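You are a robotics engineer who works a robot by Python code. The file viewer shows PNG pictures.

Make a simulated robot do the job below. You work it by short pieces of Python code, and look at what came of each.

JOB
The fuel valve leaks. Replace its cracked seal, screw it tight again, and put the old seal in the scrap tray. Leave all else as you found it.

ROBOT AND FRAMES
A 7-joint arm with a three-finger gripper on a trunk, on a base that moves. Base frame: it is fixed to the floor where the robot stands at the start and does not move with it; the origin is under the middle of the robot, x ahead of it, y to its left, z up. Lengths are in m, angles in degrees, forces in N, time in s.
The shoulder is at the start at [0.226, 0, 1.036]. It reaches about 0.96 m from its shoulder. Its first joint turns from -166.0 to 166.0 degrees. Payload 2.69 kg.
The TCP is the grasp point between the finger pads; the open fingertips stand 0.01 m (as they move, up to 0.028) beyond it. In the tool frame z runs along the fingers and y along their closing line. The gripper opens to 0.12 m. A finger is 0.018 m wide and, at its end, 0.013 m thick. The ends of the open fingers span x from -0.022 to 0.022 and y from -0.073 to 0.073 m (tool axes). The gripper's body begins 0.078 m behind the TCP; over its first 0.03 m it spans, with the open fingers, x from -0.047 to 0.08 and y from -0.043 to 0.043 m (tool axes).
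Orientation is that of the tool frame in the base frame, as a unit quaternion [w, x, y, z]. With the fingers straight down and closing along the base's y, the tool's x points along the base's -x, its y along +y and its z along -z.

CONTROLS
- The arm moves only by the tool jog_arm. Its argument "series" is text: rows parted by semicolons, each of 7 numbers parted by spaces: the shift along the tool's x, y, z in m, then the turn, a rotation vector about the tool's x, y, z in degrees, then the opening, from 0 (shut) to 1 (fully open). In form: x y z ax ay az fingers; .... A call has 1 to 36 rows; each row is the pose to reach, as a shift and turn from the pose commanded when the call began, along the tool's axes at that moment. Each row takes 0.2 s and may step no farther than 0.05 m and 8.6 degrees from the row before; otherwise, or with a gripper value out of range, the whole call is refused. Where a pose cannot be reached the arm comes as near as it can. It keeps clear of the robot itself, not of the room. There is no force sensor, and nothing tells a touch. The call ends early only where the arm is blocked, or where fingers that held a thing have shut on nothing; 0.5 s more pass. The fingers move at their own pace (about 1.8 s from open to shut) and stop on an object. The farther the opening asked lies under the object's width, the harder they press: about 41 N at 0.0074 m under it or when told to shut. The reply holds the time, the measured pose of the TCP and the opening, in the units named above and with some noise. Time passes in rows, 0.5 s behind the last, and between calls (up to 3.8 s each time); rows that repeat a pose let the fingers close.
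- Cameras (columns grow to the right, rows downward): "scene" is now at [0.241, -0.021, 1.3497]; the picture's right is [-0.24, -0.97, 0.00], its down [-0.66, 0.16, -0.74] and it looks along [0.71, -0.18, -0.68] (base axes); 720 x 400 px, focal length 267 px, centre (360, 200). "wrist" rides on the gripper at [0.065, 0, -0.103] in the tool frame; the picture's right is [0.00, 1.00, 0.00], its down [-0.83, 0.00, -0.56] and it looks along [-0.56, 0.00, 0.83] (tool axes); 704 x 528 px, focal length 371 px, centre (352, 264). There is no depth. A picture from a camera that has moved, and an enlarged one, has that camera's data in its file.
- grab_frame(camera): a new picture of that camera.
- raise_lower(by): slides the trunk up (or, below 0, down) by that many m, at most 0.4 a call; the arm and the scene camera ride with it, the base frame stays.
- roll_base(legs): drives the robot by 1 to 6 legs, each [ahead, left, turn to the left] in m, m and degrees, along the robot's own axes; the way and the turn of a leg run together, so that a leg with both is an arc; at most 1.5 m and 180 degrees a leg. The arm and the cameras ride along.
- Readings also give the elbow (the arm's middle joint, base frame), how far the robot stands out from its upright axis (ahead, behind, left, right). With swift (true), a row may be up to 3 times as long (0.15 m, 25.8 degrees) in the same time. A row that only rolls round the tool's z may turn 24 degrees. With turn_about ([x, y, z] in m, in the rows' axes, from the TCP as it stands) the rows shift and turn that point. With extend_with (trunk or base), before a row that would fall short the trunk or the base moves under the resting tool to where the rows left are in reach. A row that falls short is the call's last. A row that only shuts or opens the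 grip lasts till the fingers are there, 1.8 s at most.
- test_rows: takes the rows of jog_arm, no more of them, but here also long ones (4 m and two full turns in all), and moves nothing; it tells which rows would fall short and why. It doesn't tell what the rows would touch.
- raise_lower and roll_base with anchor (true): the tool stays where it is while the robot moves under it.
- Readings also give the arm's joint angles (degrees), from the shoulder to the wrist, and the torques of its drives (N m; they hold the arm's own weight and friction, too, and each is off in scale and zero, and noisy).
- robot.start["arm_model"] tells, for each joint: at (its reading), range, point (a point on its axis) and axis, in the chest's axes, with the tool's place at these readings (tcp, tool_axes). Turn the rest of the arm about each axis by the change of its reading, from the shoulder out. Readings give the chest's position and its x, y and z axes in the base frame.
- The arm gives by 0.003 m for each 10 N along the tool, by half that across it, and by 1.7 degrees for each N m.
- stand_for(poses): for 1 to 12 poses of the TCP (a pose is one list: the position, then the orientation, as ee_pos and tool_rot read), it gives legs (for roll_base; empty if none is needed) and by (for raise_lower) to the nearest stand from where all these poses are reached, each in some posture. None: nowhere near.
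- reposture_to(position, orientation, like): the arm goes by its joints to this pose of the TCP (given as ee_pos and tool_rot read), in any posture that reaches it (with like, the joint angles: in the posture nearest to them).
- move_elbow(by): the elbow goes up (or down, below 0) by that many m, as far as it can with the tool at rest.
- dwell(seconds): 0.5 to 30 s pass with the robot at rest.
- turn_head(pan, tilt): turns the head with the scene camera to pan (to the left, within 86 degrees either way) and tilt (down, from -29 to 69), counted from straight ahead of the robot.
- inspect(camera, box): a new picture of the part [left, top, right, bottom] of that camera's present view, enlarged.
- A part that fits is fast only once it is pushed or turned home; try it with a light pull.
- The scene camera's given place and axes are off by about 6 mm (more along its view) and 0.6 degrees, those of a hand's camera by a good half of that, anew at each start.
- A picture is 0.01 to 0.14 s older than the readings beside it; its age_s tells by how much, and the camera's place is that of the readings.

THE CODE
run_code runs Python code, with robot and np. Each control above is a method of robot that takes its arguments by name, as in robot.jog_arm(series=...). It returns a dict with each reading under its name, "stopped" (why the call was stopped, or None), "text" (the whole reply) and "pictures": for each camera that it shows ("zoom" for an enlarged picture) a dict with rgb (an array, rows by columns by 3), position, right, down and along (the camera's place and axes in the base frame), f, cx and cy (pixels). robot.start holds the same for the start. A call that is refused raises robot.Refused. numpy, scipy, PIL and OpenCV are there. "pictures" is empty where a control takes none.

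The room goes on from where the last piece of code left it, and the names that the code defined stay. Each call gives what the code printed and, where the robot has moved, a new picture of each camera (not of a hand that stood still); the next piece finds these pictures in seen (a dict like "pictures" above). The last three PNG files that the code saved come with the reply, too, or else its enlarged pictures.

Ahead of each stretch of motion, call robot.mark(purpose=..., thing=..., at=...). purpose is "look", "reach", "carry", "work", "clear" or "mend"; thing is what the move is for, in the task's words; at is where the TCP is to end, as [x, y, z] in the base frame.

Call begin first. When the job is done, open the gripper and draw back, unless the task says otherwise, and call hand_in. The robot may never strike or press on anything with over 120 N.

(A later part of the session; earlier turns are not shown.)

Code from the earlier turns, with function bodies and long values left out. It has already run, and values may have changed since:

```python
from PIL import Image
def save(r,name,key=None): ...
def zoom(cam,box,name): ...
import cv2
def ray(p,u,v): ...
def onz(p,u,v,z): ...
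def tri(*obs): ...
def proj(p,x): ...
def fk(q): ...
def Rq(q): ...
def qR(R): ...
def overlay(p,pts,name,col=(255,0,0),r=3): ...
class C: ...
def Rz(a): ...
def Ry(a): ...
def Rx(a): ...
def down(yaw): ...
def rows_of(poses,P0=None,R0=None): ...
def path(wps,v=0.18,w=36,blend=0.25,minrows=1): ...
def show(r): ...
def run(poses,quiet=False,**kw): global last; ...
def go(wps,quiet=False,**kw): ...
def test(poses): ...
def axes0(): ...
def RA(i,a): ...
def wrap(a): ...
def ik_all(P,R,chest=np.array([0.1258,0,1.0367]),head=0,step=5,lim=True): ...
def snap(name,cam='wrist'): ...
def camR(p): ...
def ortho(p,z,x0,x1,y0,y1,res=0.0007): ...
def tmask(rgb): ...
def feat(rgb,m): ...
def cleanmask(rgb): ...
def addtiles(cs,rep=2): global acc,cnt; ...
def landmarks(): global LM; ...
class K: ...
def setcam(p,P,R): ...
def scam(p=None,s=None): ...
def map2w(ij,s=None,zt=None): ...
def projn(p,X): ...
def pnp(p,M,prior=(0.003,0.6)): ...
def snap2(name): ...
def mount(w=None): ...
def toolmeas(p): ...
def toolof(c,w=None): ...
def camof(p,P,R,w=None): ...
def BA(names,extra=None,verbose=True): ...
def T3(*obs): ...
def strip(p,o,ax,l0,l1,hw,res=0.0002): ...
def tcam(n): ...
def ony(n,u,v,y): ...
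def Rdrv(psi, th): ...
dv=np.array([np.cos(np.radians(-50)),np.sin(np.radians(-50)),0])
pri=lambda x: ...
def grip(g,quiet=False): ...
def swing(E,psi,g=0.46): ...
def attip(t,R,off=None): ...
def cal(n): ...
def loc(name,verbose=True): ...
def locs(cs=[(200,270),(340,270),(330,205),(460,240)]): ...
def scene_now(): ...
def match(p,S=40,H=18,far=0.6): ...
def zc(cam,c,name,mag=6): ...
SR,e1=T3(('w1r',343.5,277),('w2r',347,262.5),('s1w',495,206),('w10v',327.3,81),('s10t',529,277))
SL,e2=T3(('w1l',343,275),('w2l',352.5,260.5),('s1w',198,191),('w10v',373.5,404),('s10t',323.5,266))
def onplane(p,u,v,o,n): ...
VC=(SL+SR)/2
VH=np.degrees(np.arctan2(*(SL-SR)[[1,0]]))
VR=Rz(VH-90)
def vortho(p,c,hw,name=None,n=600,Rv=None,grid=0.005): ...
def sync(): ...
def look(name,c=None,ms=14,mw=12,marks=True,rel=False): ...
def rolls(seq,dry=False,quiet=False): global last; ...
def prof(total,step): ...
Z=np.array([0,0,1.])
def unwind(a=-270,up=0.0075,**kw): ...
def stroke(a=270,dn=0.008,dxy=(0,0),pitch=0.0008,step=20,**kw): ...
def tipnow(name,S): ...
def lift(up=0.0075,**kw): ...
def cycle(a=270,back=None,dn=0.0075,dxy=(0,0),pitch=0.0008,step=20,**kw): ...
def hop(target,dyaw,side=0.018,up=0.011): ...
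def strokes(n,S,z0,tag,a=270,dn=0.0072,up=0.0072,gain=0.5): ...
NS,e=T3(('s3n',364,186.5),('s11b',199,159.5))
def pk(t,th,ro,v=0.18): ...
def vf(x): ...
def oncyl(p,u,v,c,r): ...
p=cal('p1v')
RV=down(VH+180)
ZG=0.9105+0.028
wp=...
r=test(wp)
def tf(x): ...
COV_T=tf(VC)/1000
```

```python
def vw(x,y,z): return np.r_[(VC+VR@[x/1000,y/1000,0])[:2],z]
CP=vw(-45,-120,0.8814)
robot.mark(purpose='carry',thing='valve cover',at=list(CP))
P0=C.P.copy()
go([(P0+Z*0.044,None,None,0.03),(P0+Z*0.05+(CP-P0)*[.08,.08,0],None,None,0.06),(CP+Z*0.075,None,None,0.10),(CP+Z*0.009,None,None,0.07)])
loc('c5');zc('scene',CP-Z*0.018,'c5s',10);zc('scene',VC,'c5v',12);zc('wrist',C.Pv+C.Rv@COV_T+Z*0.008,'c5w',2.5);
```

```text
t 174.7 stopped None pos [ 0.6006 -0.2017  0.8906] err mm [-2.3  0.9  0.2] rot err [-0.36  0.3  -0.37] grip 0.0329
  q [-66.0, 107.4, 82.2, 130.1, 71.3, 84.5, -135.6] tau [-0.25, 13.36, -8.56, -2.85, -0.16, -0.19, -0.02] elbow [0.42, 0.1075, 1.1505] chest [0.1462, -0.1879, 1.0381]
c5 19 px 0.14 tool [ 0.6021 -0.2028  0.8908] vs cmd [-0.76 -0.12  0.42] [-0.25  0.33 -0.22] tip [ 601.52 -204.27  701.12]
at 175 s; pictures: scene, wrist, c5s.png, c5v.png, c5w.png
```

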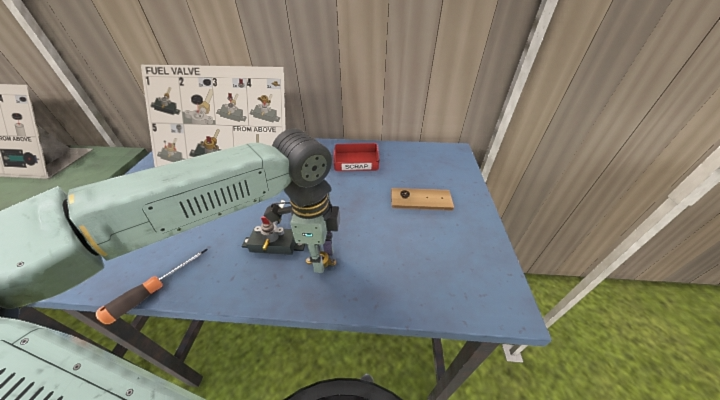

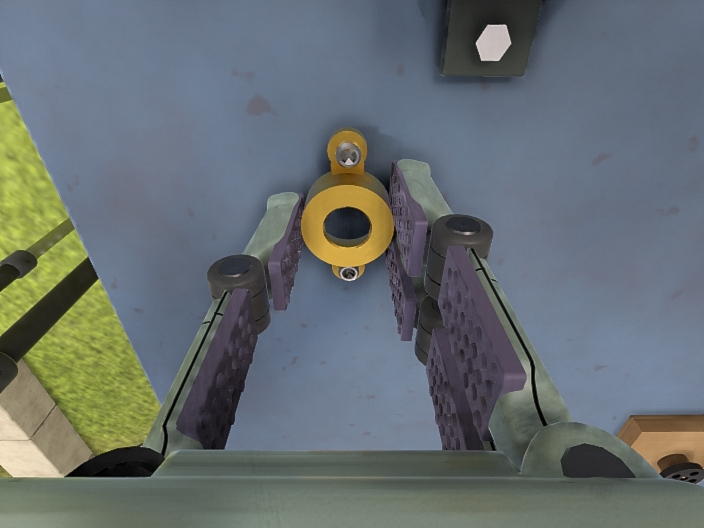

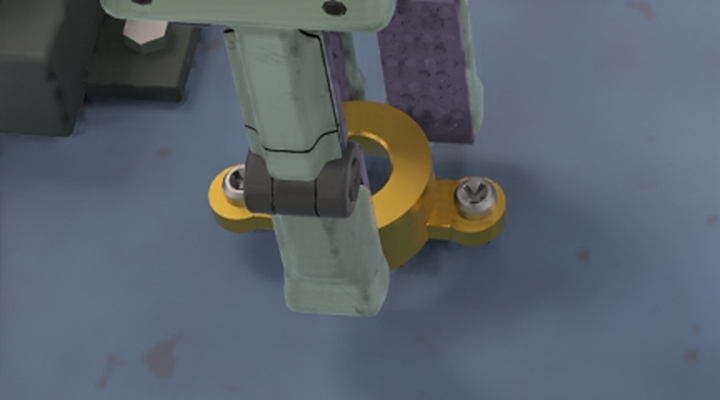

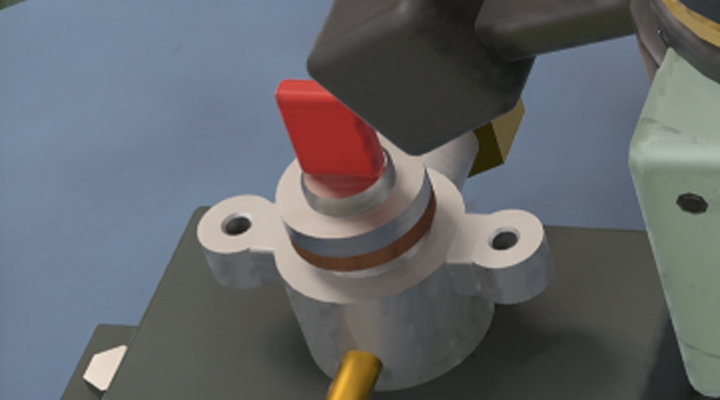

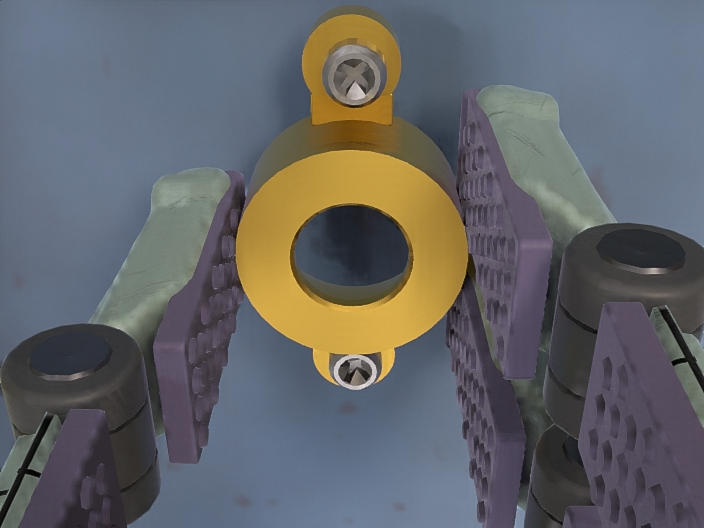

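```python
go([(C.P-Z*0.0095,None,None,0.008)]);loc('c6');COVP=(C.Pv.copy(),C.Rv.copy())
robot.mark(purpose='clear',thing='valve cover',at=list(C.P+Z*0.05))
run([(C.P,C.R,g) for g in (0.27,0.3,0.36)]);loc('c7');zc('scene',CP-Z*0.018,'c7s',10);zc('wrist',C.Pv+C.Rv@COV_T+Z*0.008,'c7w',2.5)
```

```text
t 176.7 stopped None pos [ 0.6001 -0.2005  0.8826] err mm [-2.8  2.1  1.7] rot err [-0.36  0.3  -0.37] grip 0.0329
  q [-66.0, 106.9, 83.5, 130.6, 72.5, 83.7, -135.8] tau [-0.09, 13.8, -8.25, -2.85, -0.14, -0.14, -0.07] elbow [0.4153, 0.1077, 1.146] chest [0.1462, -0.1879, 1.0381]
c6 16 px 0.14 tool [ 0.6017 -0.2019  0.8815] vs cmd [-1.18  0.75  0.62] [-0.25  0.32 -0.24] tip [ 601.15 -203.42  691.83]
t 177.7 stopped None pos [ 0.6001 -0.2006  0.8825] err mm [-2.8  2.   1.6] rot err [-0.36  0.3  -0.37] grip 0.0437
  q [-66.0, 106.9, 83.5, 130.6, 72.6, 83.7, -135.8] tau [0.08, 14.0, -8.59, -2.85, -0.19, -0.06, -0.05] elbow [0.4153, 0.1077, 1.146] chest [0.1462, -0.1879, 1.0381]
c7 17 px 0.08 tool [ 0.6017 -0.202   0.8814] vs cmd [-1.21  0.68  0.52] [-0.26  0.3  -0.25] tip [ 601.19 -203.51  691.73]
at 178 s; pictures: scene, wrist, c7s.png, c7w.png
```

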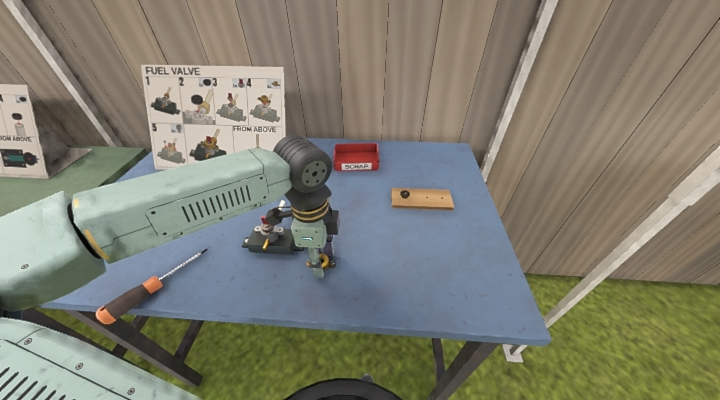

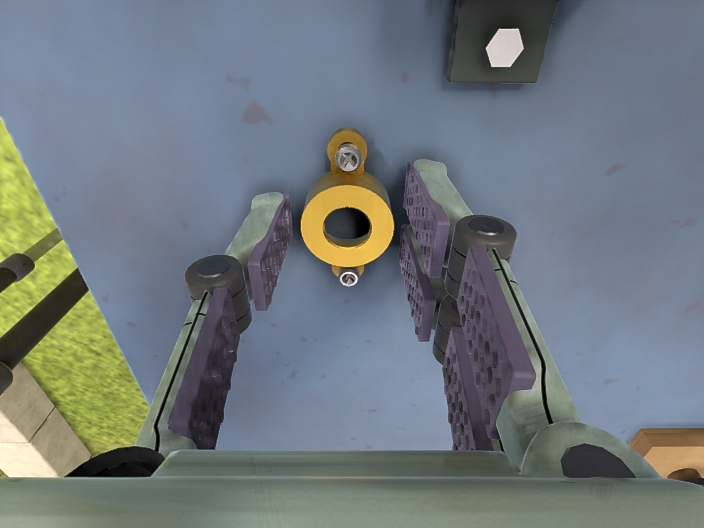

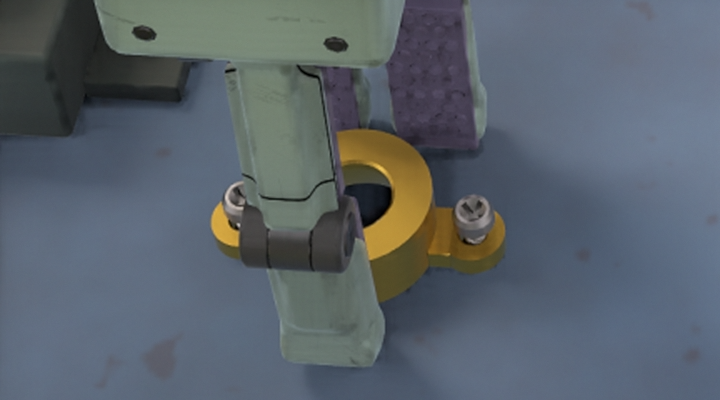

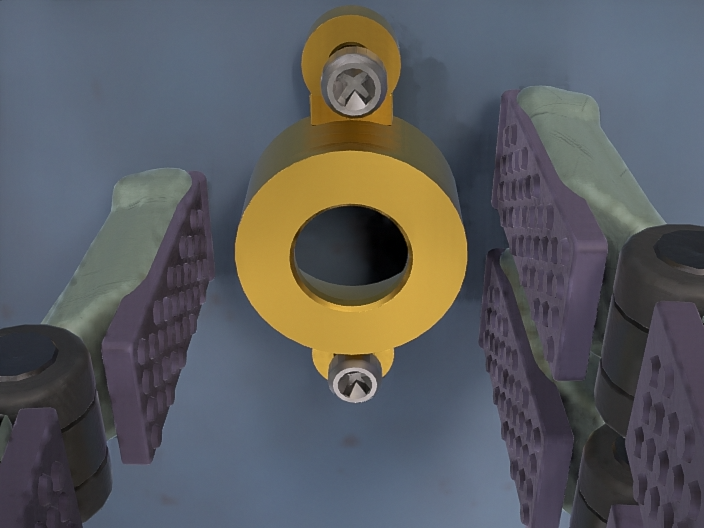

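```python
sync()
FX=np.array([0.00035,0,0])
LP=np.r_[VC[:2],0.954]-RV@FX
robot.mark(purpose='reach',thing='valve rotor',at=list(LP))
go([(C.P+Z*0.03,RV,None,0.08),(vw(-25,-75,0.975),RV,0.25,0.14),(LP+Z*0.032+VR@[0,-0.006,0],RV,0.16,0.12),(LP+Z*0.008,RV,0.16,0.05)])
loc('r1');print(tf(VC+Z*0.02));zc('scene',VC+Z*0.01,'r1s',10);zc('wrist',VC+Z*0.008,'r1w',3);
```

```text
t 180.6 stopped None pos [ 0.6819 -0.1039  0.9623] err mm [-1.5 -0.5  0.3] rot err [-0.07  0.09 -0.11] grip 0.0209
  q [-69.3, 108.0, 78.0, 109.4, 68.8, 94.8, -114.5] tau [0.24, 16.31, -9.41, -3.19, -0.14, -0.17, -0.09] elbow [0.397, 0.1152, 1.1552] chest [0.1462, -0.1879, 1.0383]
r1 37 px 0.11 tool [ 0.6835 -0.1043  0.9626] vs cmd [ 0.11 -0.97  0.59] [-0.05  0.06  0.09] tip [ 683.84 -105.2   772.89]
[ 1.27 -0.39 28.  ]
at 181 s; pictures: scene, wrist, r1s.png, r1w.png
```

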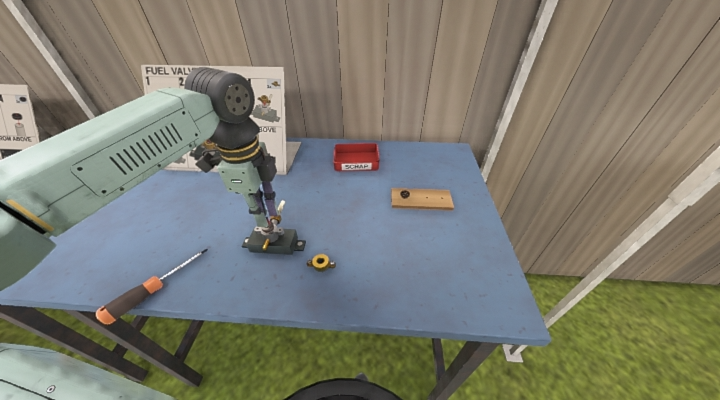

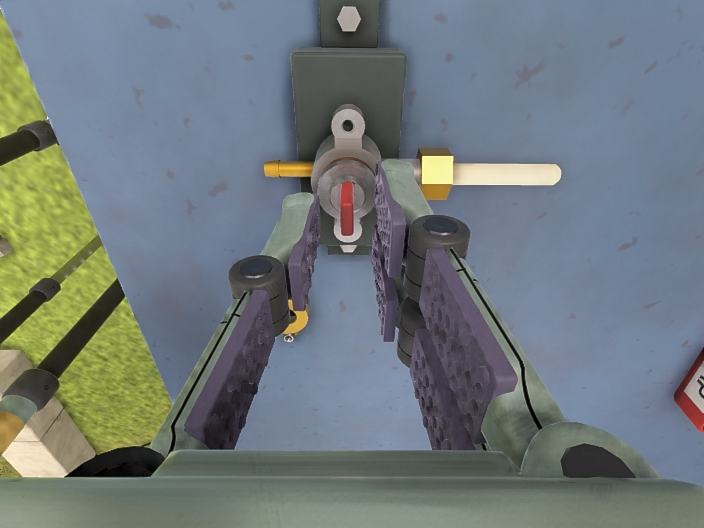

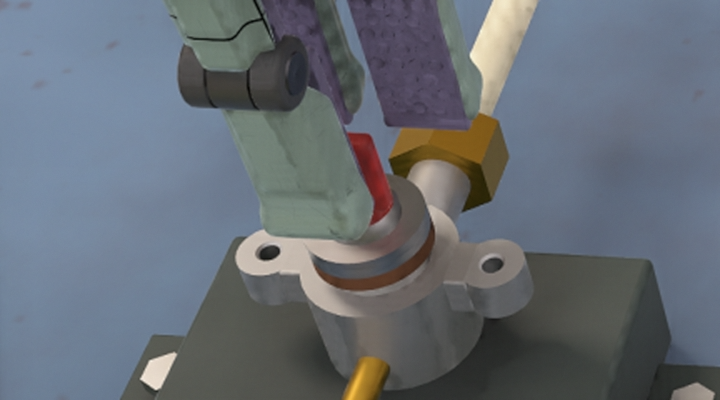

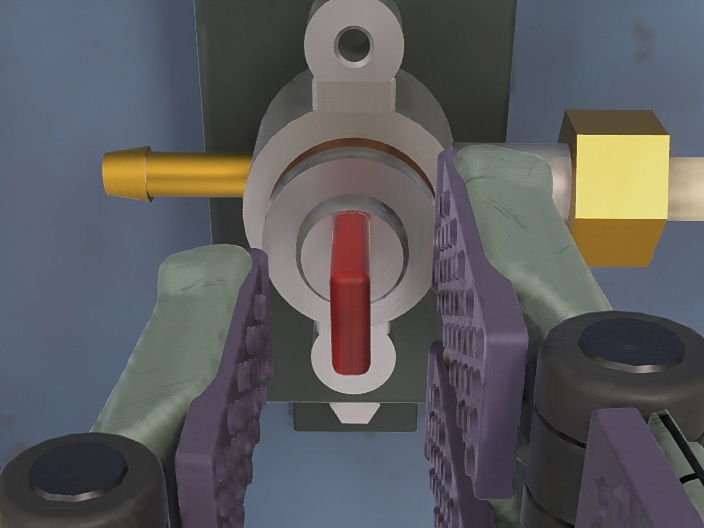

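```python
sync()
go([(LP,RV,0.11,0.03)]);loc('r2');print(tf(VC+Z*0.02))
t=tf(VC+Z*0.02)
if abs(t[0]-0.35)<1.0:
    grip(0);loc('r3');print(tf(VC+Z*0.02))
zc('scene',VC+Z*0.005,'r3s',12);zc('wrist',VC+Z*0.008,'r3w',3);
```

```text
t 181.5 stopped None pos [ 0.6831 -0.1028  0.9542] err mm [-0.3  0.6  0.2] rot err [-0.07  0.09 -0.11] grip 0.0125
  q [-69.4, 107.5, 78.9, 109.9, 69.6, 94.1, -114.5] tau [-0.37, 16.19, -9.05, -2.99, -0.14, -0.16, -0.03] elbow [0.3972, 0.1199, 1.1523] chest [0.1462, -0.1879, 1.0383]
r2 33 px 0.08 tool [ 0.6839 -0.103   0.9537] vs cmd [ 0.47  0.34 -0.33] [-0.02  0.09  0.1 ] tip [ 684.09 -103.79  763.97]
[-0.11 -0.31 19.09]
t 182.2 stopped None pos [ 0.6831 -0.1028  0.9541] err mm [-0.3  0.6  0.1] rot err [-0.07  0.09 -0.11] grip 0.0052
  q [-69.4, 107.4, 78.9, 109.9, 69.7, 94.1, -114.5] tau [-0.35, 16.28, -9.6, -3.07, -0.17, -0.01, -0.08] elbow [0.3972, 0.1199, 1.1523] chest [0.1462, -0.1879, 1.0383]
r3 36 px 0.08 tool [ 0.6839 -0.103   0.9535] vs cmd [ 0.47  0.32 -0.47] [-0.04  0.09  0.11] tip [ 684.1  -103.88  763.83]
[-0.08 -0.32 18.95]
at 182 s; pictures: scene, wrist, r3s.png, r3w.png
```

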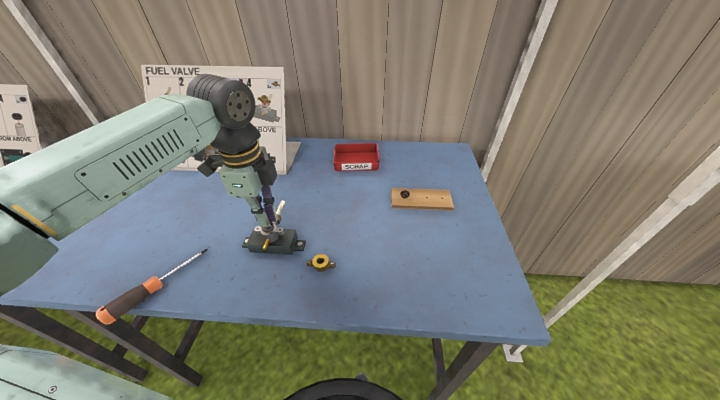

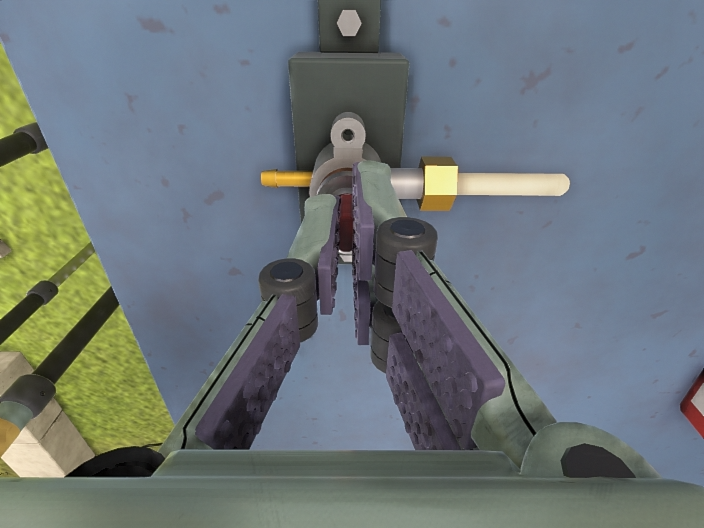

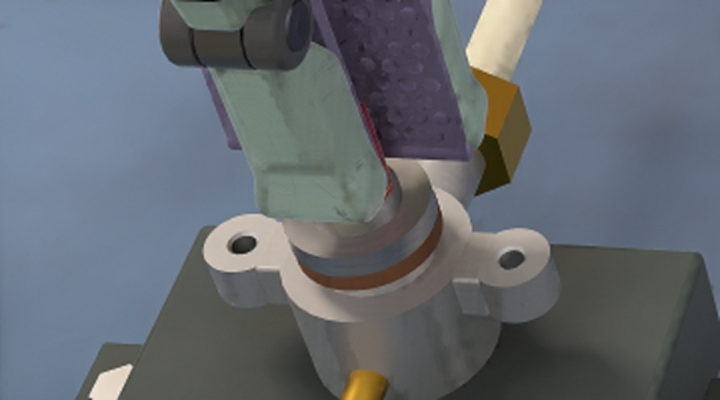

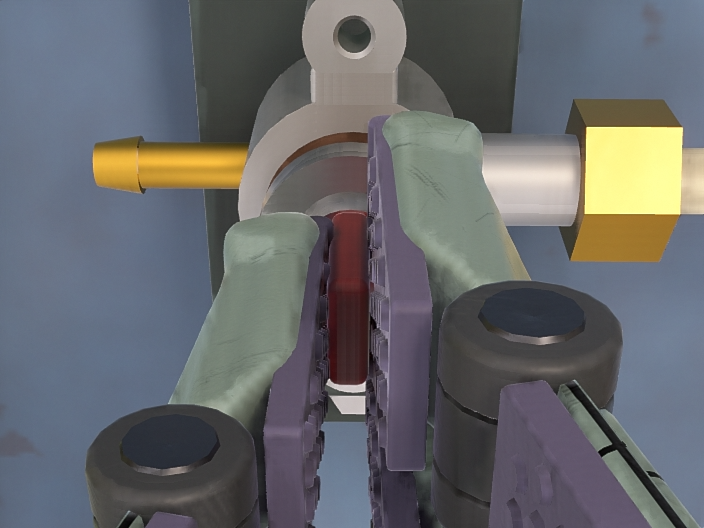

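```python
locs();p=zc('scene',VC,'r3s',15)
def rings(p,lst,name,c=None):
    im=cv2.resize(p['rgb'],None,fx=2,fy=2,interpolation=cv2.INTER_CUBIC);a=np.radians(np.arange(0,360,6))
    for k,l in enumerate(lst):
        r_,z=l[:2];cc=l[2] if len(l)>2 else (VC if c is None else c)
        for u in projn(p,np.stack([cc[0]+r_/1000*np.cos(a),cc[1]+r_/1000*np.sin(a),np.full_like(a,z/1000)],1))*2: cv2.circle(im,(int(u[0]),int(u[1])),1,[(255,0,0),(0,255,0),(0,255,255),(255,255,0),(255,0,255),(0,0,255)][k%6],-1)
    Image.fromarray(im).save(name)
rings(p,[(17,905.3),(12.5,908.3),(12.5,911.8),(12.5,916.8),(2.75,905.3,SR)],'a.png')
ROT0=(C.Pv.copy(),C.Rv.copy())
robot.mark(purpose='work',thing='valve rotor',at=list(C.P+Z*0.02))
go([(C.P+Z*0.022,None,None,0.02)]);loc('r4');zc('scene',VC+Z*0.01,'r4s',12);zc('wrist',VC+Z*0.008,'r4w',3);
```

```text
scene 123 px 0.029 [-0.09 -0.37 -0.  ] [0.002 0.003 0.002] [ 0.2589 -0.205   1.3488]
t 184.2 stopped None pos [ 0.6819 -0.1031  0.9738] err mm [-1.5  0.3 -2.2] rot err [-0.07  0.09  0.05] grip 0.0052
  q [-69.3, 109.0, 77.0, 108.5, 67.7, 95.7, -114.0] tau [-0.55, 16.57, -9.39, -3.08, -0.27, -0.01, -0.11] elbow [0.3974, 0.1163, 1.1638] chest [0.1462, -0.1879, 1.0383]
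r4 40 px 0.10 tool [ 0.6836 -0.1033  0.9751] vs cmd [ 0.23  0.1  -0.87] [-0.    0.06  0.12] tip [ 683.96 -103.96  785.43]
at 184 s; pictures: scene, wrist, a.png, r4s.png, r4w.png
```

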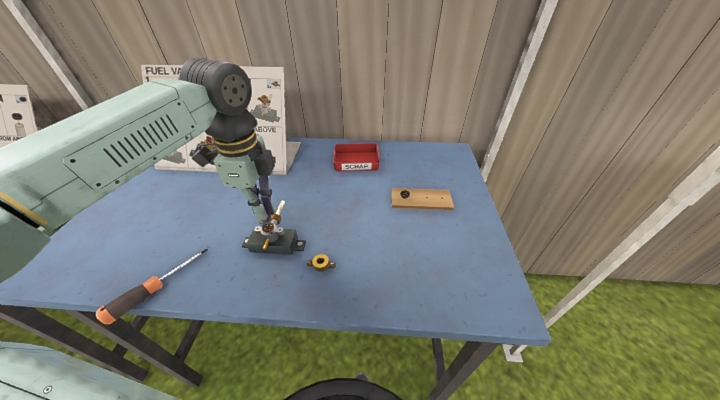

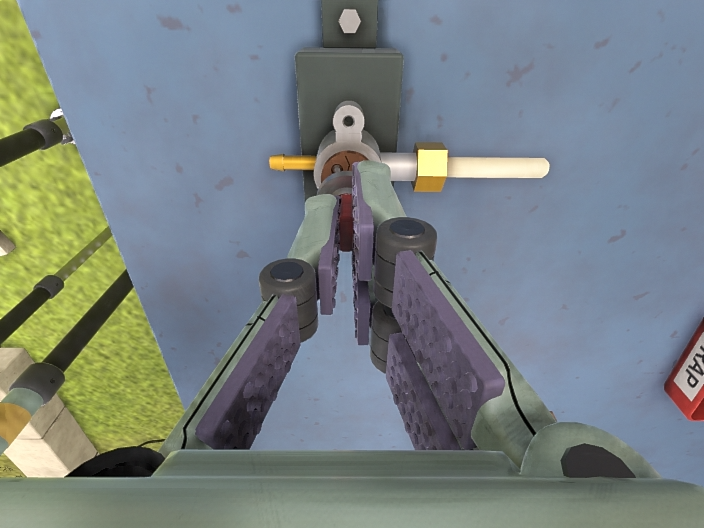

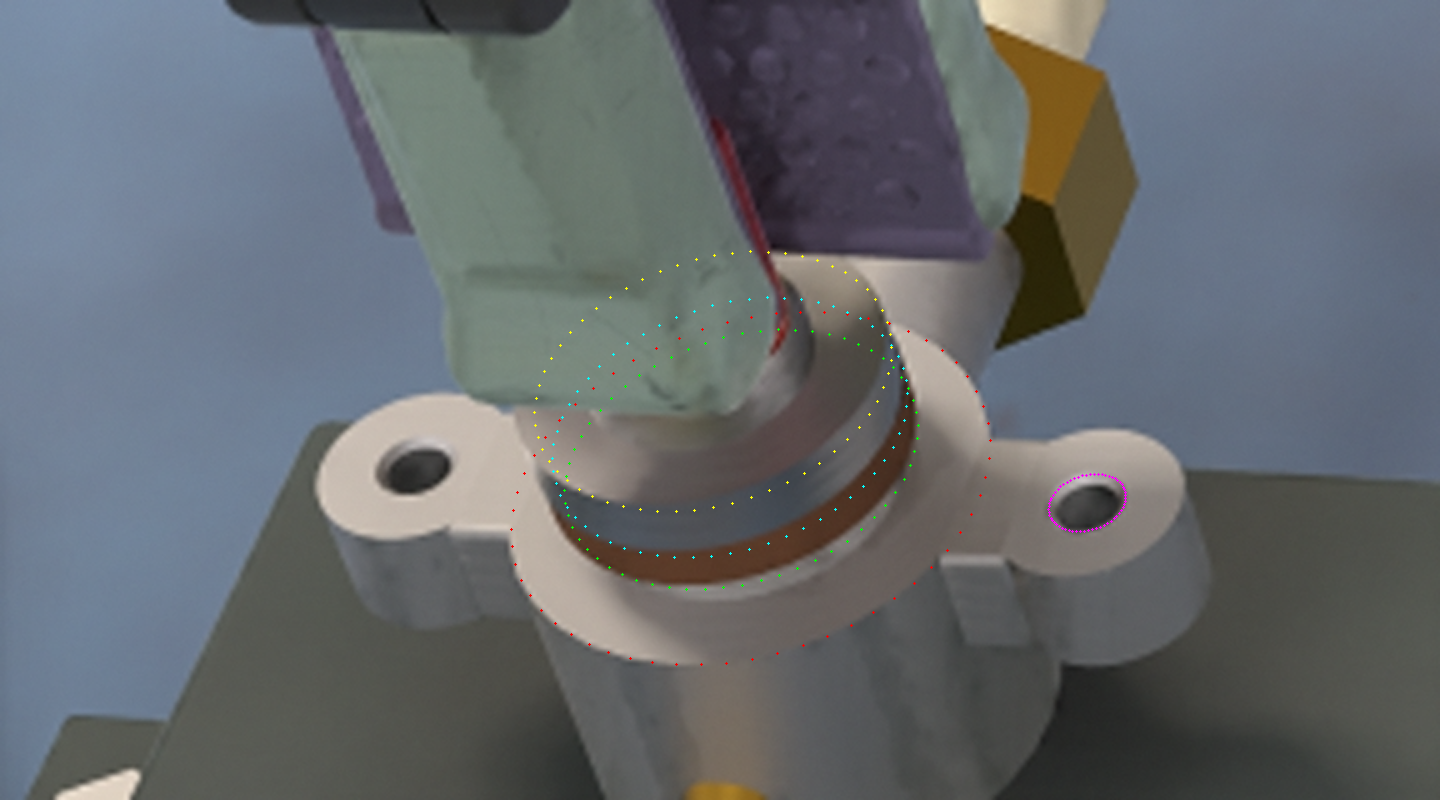

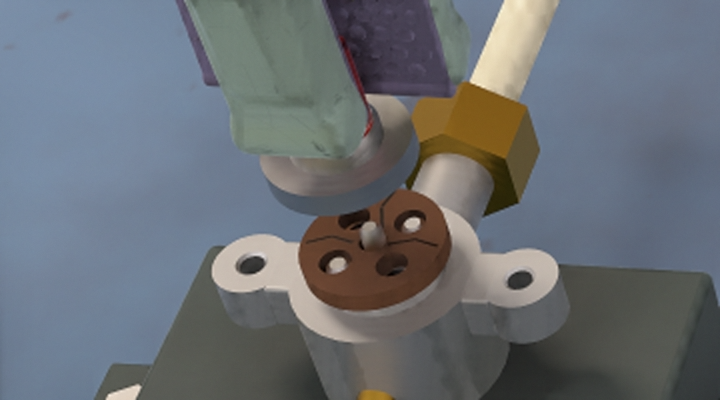

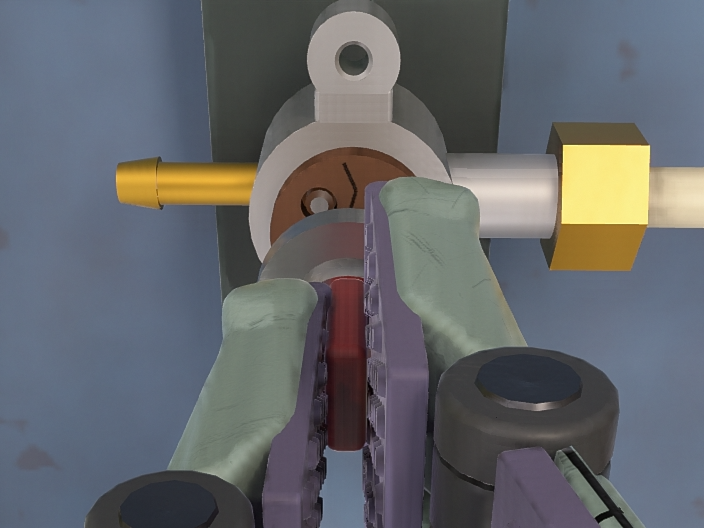

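```python
sync()
RPp=vw(28,-122,0.891)
robot.mark(purpose='carry',thing='valve rotor',at=list(RPp))
go([(vw(12,-55,0.978),None,None,0.12),(RPp+Z*0.05,None,None,0.12),(RPp+Z*0.005,None,None,0.07)]);loc('r5')
go([(C.P+Z*(0.8908-C.Pv[2]),None,None,0.012)]);loc('r6');ROTP=(C.Pv.copy(),C.Rv.copy())
zc('scene',RPp-Z*0.03,'r6s',12);zc('scene',VC,'r6v',15);
```

```text
t 187.0 stopped None pos [ 0.6702 -0.2269  0.8969] err mm [-1.3  0.7  0.9] rot err [-0.07  0.04 -0.24] grip 0.0052
  q [-55.6, 108.0, 86.0, 116.8, 72.0, 85.4, -132.7] tau [-0.6, 15.4, -9.09, -3.03, -0.11, -0.15, -0.12] elbow [0.467, 0.0741, 1.1529] chest [0.1462, -0.1879, 1.0379]
r5 33 px 0.13 tool [ 0.6716 -0.2275  0.8964] vs cmd [0.07 0.09 0.36] [-0.02  0.05 -0.03] tip [ 671.73 -228.29  706.66]
t 188.3 stopped None pos [ 0.6706 -0.226   0.891 ] err mm [-0.9  1.6  0.6] rot err [-0.07  0.04 -0.24] grip 0.0052
  q [-55.5, 107.7, 86.7, 117.1, 72.7, 84.9, -132.8] tau [0.23, 15.69, -9.16, -2.74, -0.12, -0.14, -0.13] elbow [0.4696, 0.0729, 1.1479] chest [0.1462, -0.1879, 1.0379]
r6 30 px 0.11 tool [ 0.6717 -0.2274  0.8904] vs cmd [0.18 0.23 0.01] [-0.02  0.01 -0.02] tip [ 671.97 -228.17  700.75]
at 188 s; pictures: scene, wrist, r6s.png, r6v.png
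```

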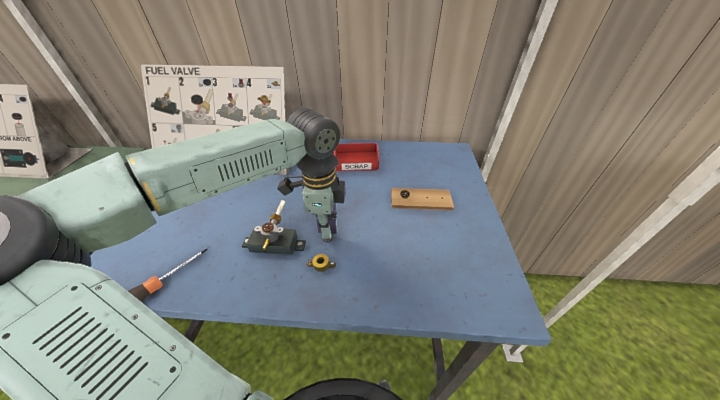

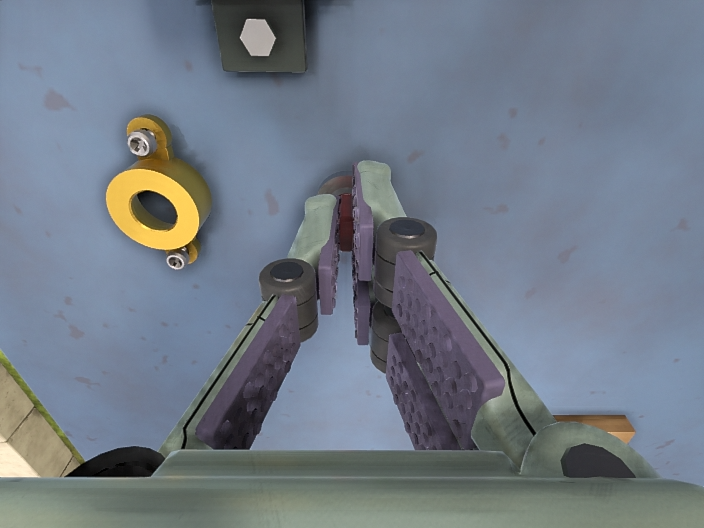

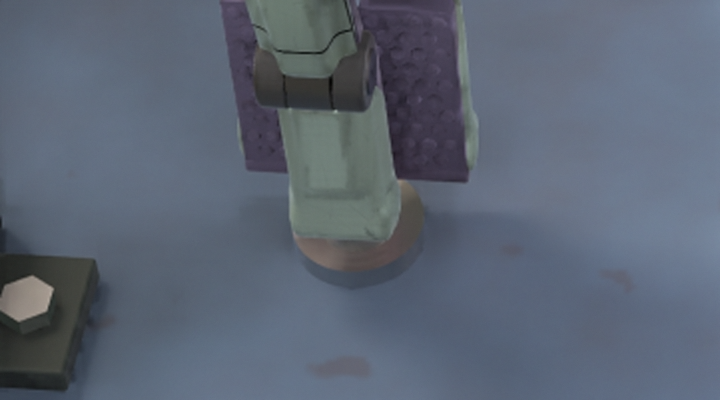

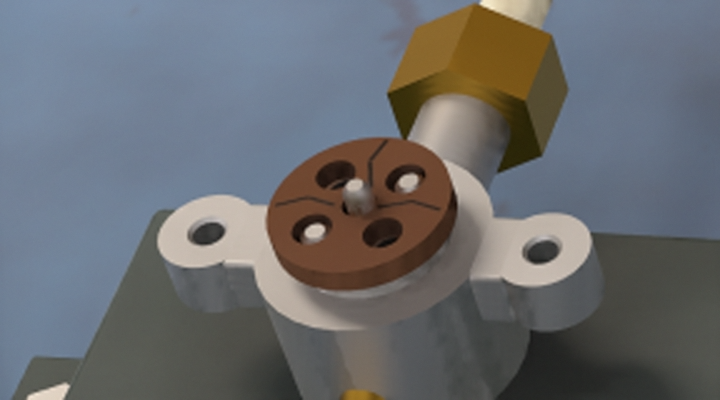

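```python
robot.mark(purpose='clear',thing='valve rotor',at=list(C.P+Z*0.04))
run([(C.P,C.R,g) for g in (0.1,0.16)]);loc('r7');zc('wrist',C.Pv-Z*0.03,'r7w',3)
sync()
SPp=np.r_[VC[:2],0.9075+0.028]-RV@FX
robot.mark(purpose='reach',thing='cracked seal',at=list(SPp))
go([(C.P+Z*0.035,RV,None,0.09),(vw(15,-70,0.965),RV,0.26,0.14),(SPp+Z*0.03+VR@[0,-0.005,0],RV,0.30,0.12),(SPp+Z*0.013,RV,0.30,0.05)])
loc('o1');print(tf(VC));zc('scene',VC,'o1s',15);zc('wrist',VC,'o1w',5);
```

```text
t 189.3 stopped None pos [ 0.6703 -0.226   0.8911] err mm [-1.2  1.6  0.7] rot err [ 0.   -0.06 -0.24] grip 0.0187
  q [-55.5, 107.7, 86.7, 117.2, 72.7, 84.8, -132.9] tau [0.08, 16.46, -8.84, -2.64, -0.15, 0.0, -0.11] elbow [0.4696, 0.0729, 1.1479] chest [0.1462, -0.1879, 1.0379]
r7 30 px 0.11 tool [ 0.6714 -0.2274  0.8905] vs cmd [-0.11  0.26  0.05] [ 0.07 -0.05 -0.04] tip [ 671.86 -227.84  700.79]
t 192.1 stopped None pos [ 0.6822 -0.1024  0.9496] err mm [-1.2  1.   1.1] rot err [-0.21 -0.29 -0.05] grip 0.0357
  q [-69.8, 107.9, 79.7, 110.6, 69.6, 92.6, -114.4] tau [0.4, 16.13, -9.38, -3.19, -0.09, -0.15, -0.12] elbow [0.3944, 0.1196, 1.1555] chest [0.1462, -0.1879, 1.038]
o1 36 px 0.10 tool [ 0.6833 -0.1035  0.9487] vs cmd [-0.13 -0.14  0.18] [-0.13 -0.26  0.04] tip [ 684.64 -104.62  758.98]
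[ 0.55 -0.09 34.09]
at 192 s; pictures: scene, wrist, r7w.png, o1s.png, o1w.png
```

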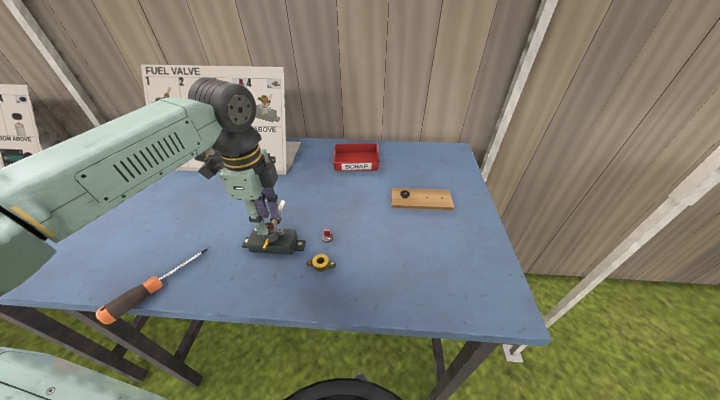

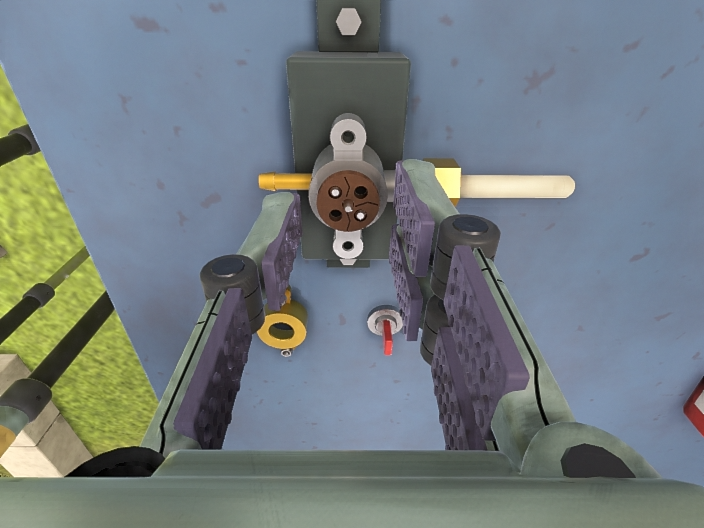

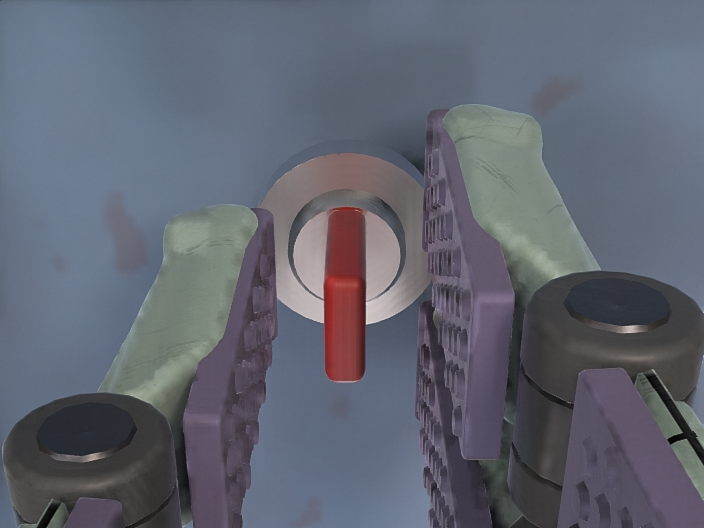

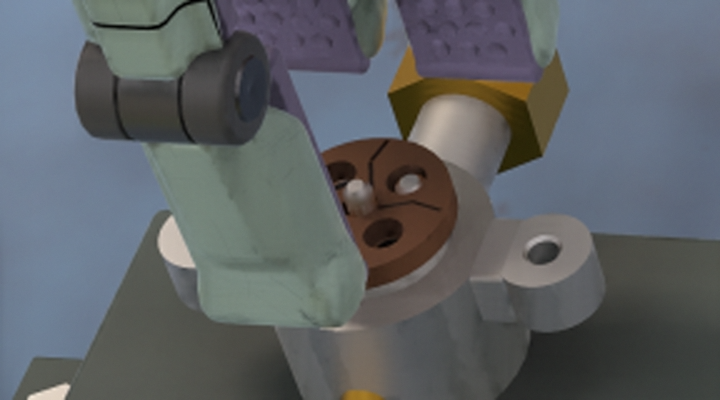

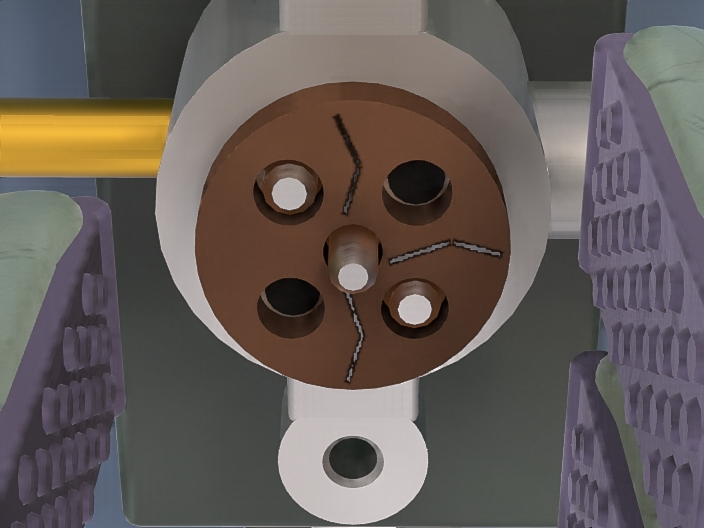

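```python
for n,a,b in [('pin',(354,185.5),(352.5,277)),('peg1',(315,232),(289,194)),('peg2',(408,182),(414,309)),('hole3',(382.5,232),(291,308)),('hole4',(336,173.5),(417.5,192.5)),('hole1',(312,229),(288.5,192)),('hole2',(406,179),(415,308)),('holeR',(542.5,249),(353,462))]:
    x,e=T3(('r6v',*a),('o1w',*b));print(n,vf(x),round(e[0]*1000,2))
vortho(cal('o1w'),np.r_[VC[:2],0.9122],0.016,'a.png',640,grid=0.002)
sync();SPp[2]=0.9348
go([(SPp,None,0.28,0.03)]);loc('o2');print(tf(VC))
grip(0);loc('o3');print(tf(VC));SEAL0=(C.Pv.copy(),C.Rv.copy());zc('scene',VC,'o3s',15);zc('wrist',VC,'o3w',4);
```

```text
pin [  0.1   0.3 917.6] 0.03
peg1 [ -5.1   5.4 913. ] 0.02
peg2 [  5.2  -4.9 913. ] 0.02
hole3 [ -5.1  -4.6 913.6] 0.1
hole4 [  5.4   5.8 913.7] 0.15
hole1 [ -5.1   5.8 913.5] 0.08
hole2 [  5.3  -4.6 913.5] 0.08
holeR [  0.1 -24.8 905.5] 0.12
t 193.7 stopped None pos [ 0.6813 -0.1019  0.9358] err mm [-2.1  1.5  1. ] rot err [-0.09 -0.04 -0.09] grip 0.0328
  q [-69.8, 106.3, 80.7, 111.5, 71.5, 92.1, -114.9] tau [0.06, 16.28, -9.57, -3.12, -0.18, -0.08, -0.06] elbow [0.3981, 0.1249, 1.1447] chest [0.1459, -0.1882, 1.0378]
o2 34 px 0.09 tool [ 0.6834 -0.1027  0.9344] vs cmd [ 0.02  0.66 -0.35] [0.01 0.02 0.  ] tip [ 684.74 -103.78  744.75]
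[-0.27  0.1  19.86]
t 194.7 stopped None pos [ 0.6813 -0.1019  0.9358] err mm [-2.1  1.5  1. ] rot err [-0.09 -0.04 -0.09] grip 0.0248
  q [-69.8, 106.3, 80.7, 111.5, 71.5, 92.1, -114.9] tau [-0.13, 16.54, -9.51, -3.02, -0.18, -0.11, -0.07] elbow [0.3981, 0.1249, 1.1447] chest [0.1459, -0.1882, 1.0378]
o3 29 px 0.09 tool [ 0.6835 -0.1027  0.9345] vs cmd [ 0.04  0.64 -0.31] [0.02 0.02 0.  ] tip [ 684.74 -103.76  744.79]
[-0.26  0.08 19.91]
at 195 s; pictures: scene, wrist, a.png, o3s.png, o3w.png
```

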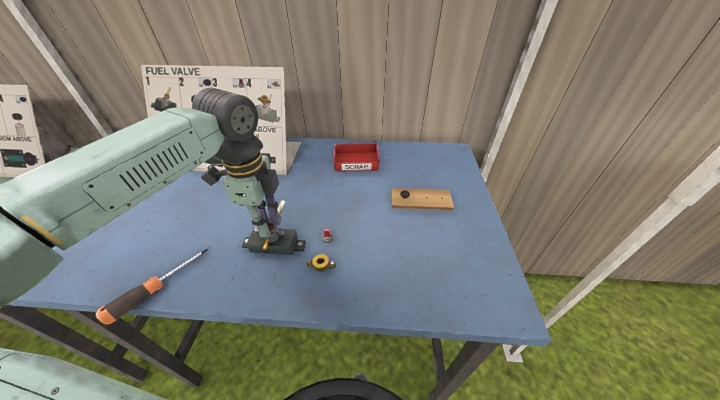

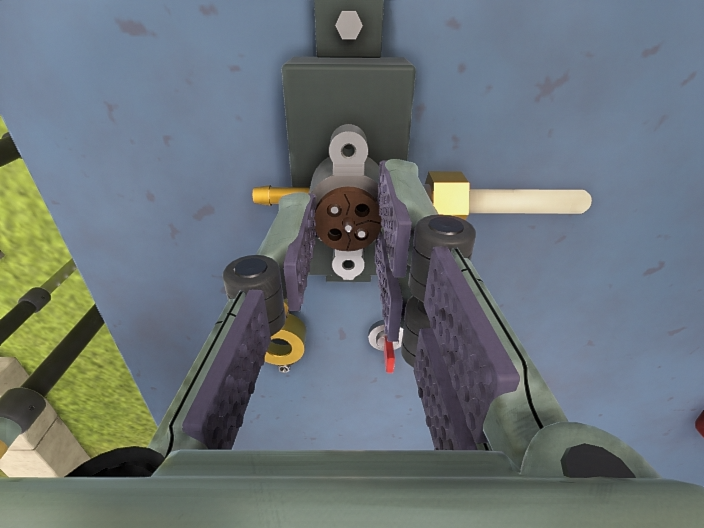

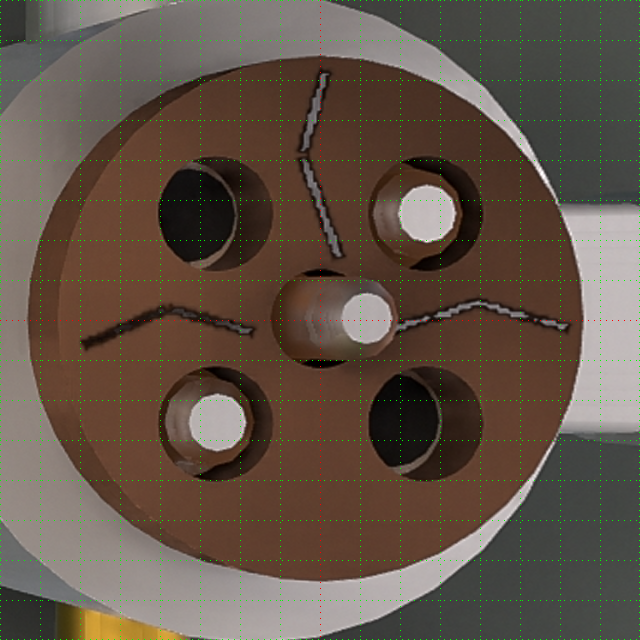

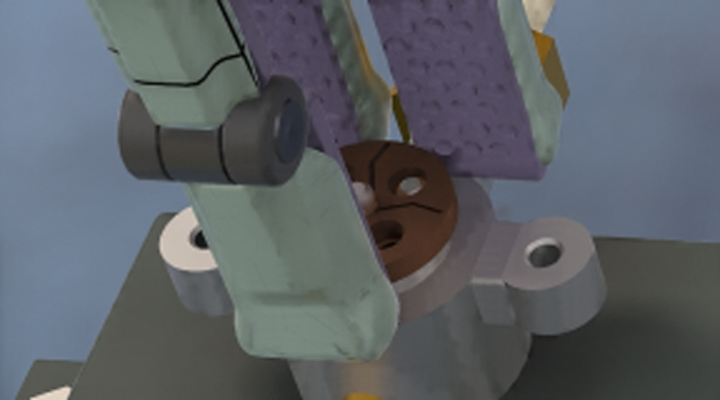

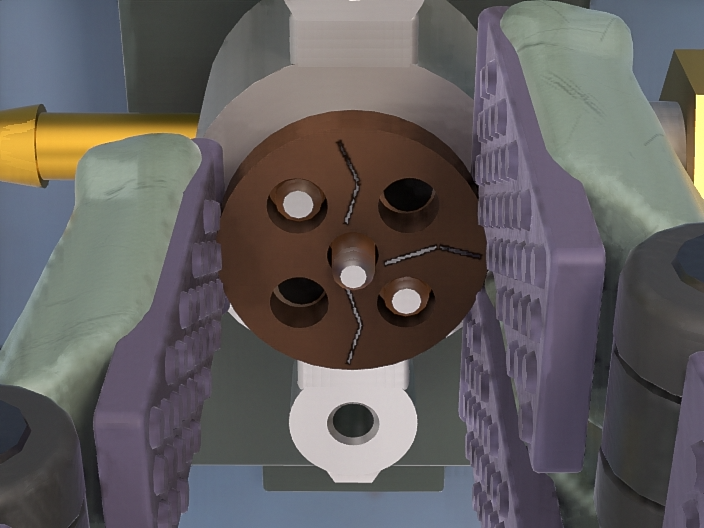

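```python
robot.mark(purpose='work',thing='cracked seal',at=list(C.P+Z*0.016))
go([(C.P+Z*0.016,None,None,0.016)]);loc('o4');zc('scene',VC,'o4s',15);zc('wrist',VC+Z*0.008,'o4w',3.5)
TR=[T3(('s2t',*a),('s12t',*b)) for a,b in [((245,211),(150,248)),((503,207),(562,239)),((466,110),(541,73)),((226,115),(160,82))]]
print(TR);TC=np.mean([t[0] for t in TR],0);print(TC)
for a,b in [((371,169.5),(207.5,145)),((396,195),(222,167)),((357.5,203),(190,174)),((333,177),(176,151.5))]:
    x=onz(cal('s11b'),*b,0.8738);y=onz(cal('s3n'),*a,0.8738);print(np.degrees(np.arctan2(*(x-NS)[[1,0]])),np.degrees(np.arctan2(*(y-NS)[[1,0]])),np.linalg.norm(x-NS))
```

```text
t 196.6 stopped None pos [ 0.6826 -0.1027  0.9516] err mm [-0.8  0.7  0.8] rot err [-0.09 -0.04 -0.09] grip 0.0248
  q [-69.6, 107.5, 79.2, 110.3, 69.9, 93.4, -114.5] tau [-0.15, 16.68, -9.58, -3.46, -0.24, -0.01, -0.07] elbow [0.3986, 0.1188, 1.1545] chest [0.1459, -0.1882, 1.0378]
o4 35 px 0.09 tool [ 0.684  -0.1031  0.9513] vs cmd [0.64 0.22 0.53] [0.01 0.02 0.01] tip [ 685.36 -104.24  761.64]
[(array([ 0.9308, -0.2888,  0.8837]), [0.000764611137402112, 0.000764611137402033]), (array([ 0.9022, -0.4249,  0.8822]), [0.00041928707520446013, 0.00041928707520434363]), (array([ 0.998 , -0.4464,  0.8869]), [0.00033001717903346, 0.0003300171790334082]), (array([ 1.0274, -0.3101,  0.8871]), [0.0001892649530831678, 0.00018926495308323272])]
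[ 0.9646 -0.3676  0.885 ]
-41.48464335528528 -42.479239901602924 0.007325418953665035
-132.59839733265912 -130.37849514281965 0.007286269189682536
137.89362036353768 137.70271096393176 0.007386080593254482
46.451232511416364 44.96495554161455 0.007370062640160025
at 197 s; pictures: scene, wrist, o4s.png, o4w.png
```

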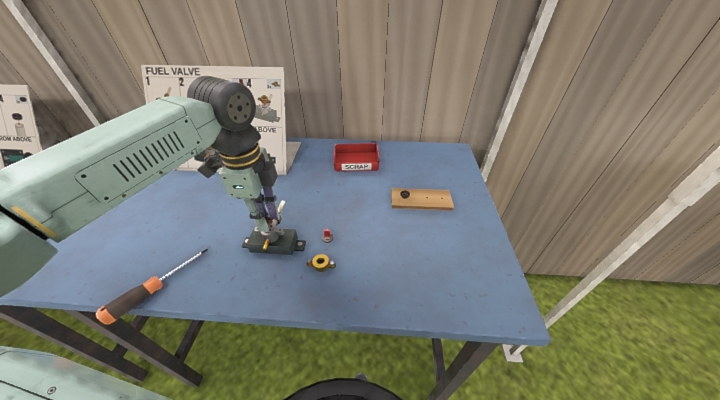

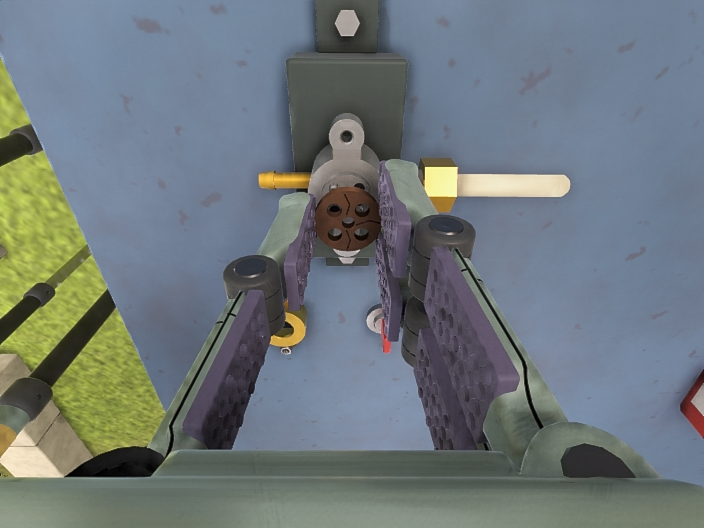

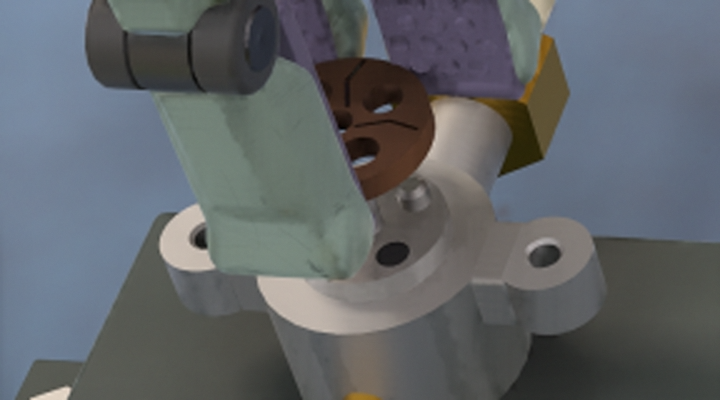

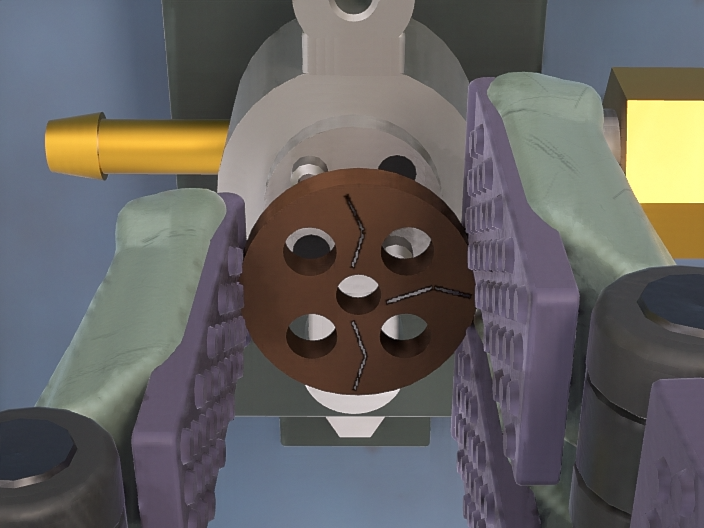

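```python
sync()
RT=Rdrv(-12,81);F=np.array([0.957,-0.366,0.861]);PT_=F-RT[:,2]*0.0275
wp=[([0.70,-0.125,0.968],down(245),None,0.1),(PT_+[-0.03,0.022,0.068],RT,None,0.2),(PT_+[0,0,0.045],RT,None,0.12),(PT_,RT,None,0.07)]
r=test(wp)
if 'every row' in r['text']:
    robot.mark(purpose='carry',thing='cracked seal',at=list(PT_))
    go(wp);loc('t1');zc('scene',F,'t1s',7);zc('scene',VC,'t1v',15)
```

```text
every row is in reach
t 201.1 stopped None pos [ 0.9513 -0.3646  0.8855] err mm [-1.5  0.5 -2.7] rot err [ 0.28  0.08 -0.19] grip 0.0248
  q [-7.8, 97.8, 91.2, 43.6, 87.6, 86.9, -23.7] tau [-0.01, 28.03, -6.36, -1.06, -0.05, -0.33, -0.14] elbow [0.6079, -0.1757, 1.0861] chest [0.1459, -0.1883, 1.0378]
t1 14 px 0.13 tool [ 0.9507 -0.3661  0.8865] vs cmd [-2.13 -1.01 -1.66] [ 0.28  0.1  -0.09] tip [ 978.73 -372.01  698.98]
at 201 s; pictures: scene, wrist, t1s.png, t1v.png
```

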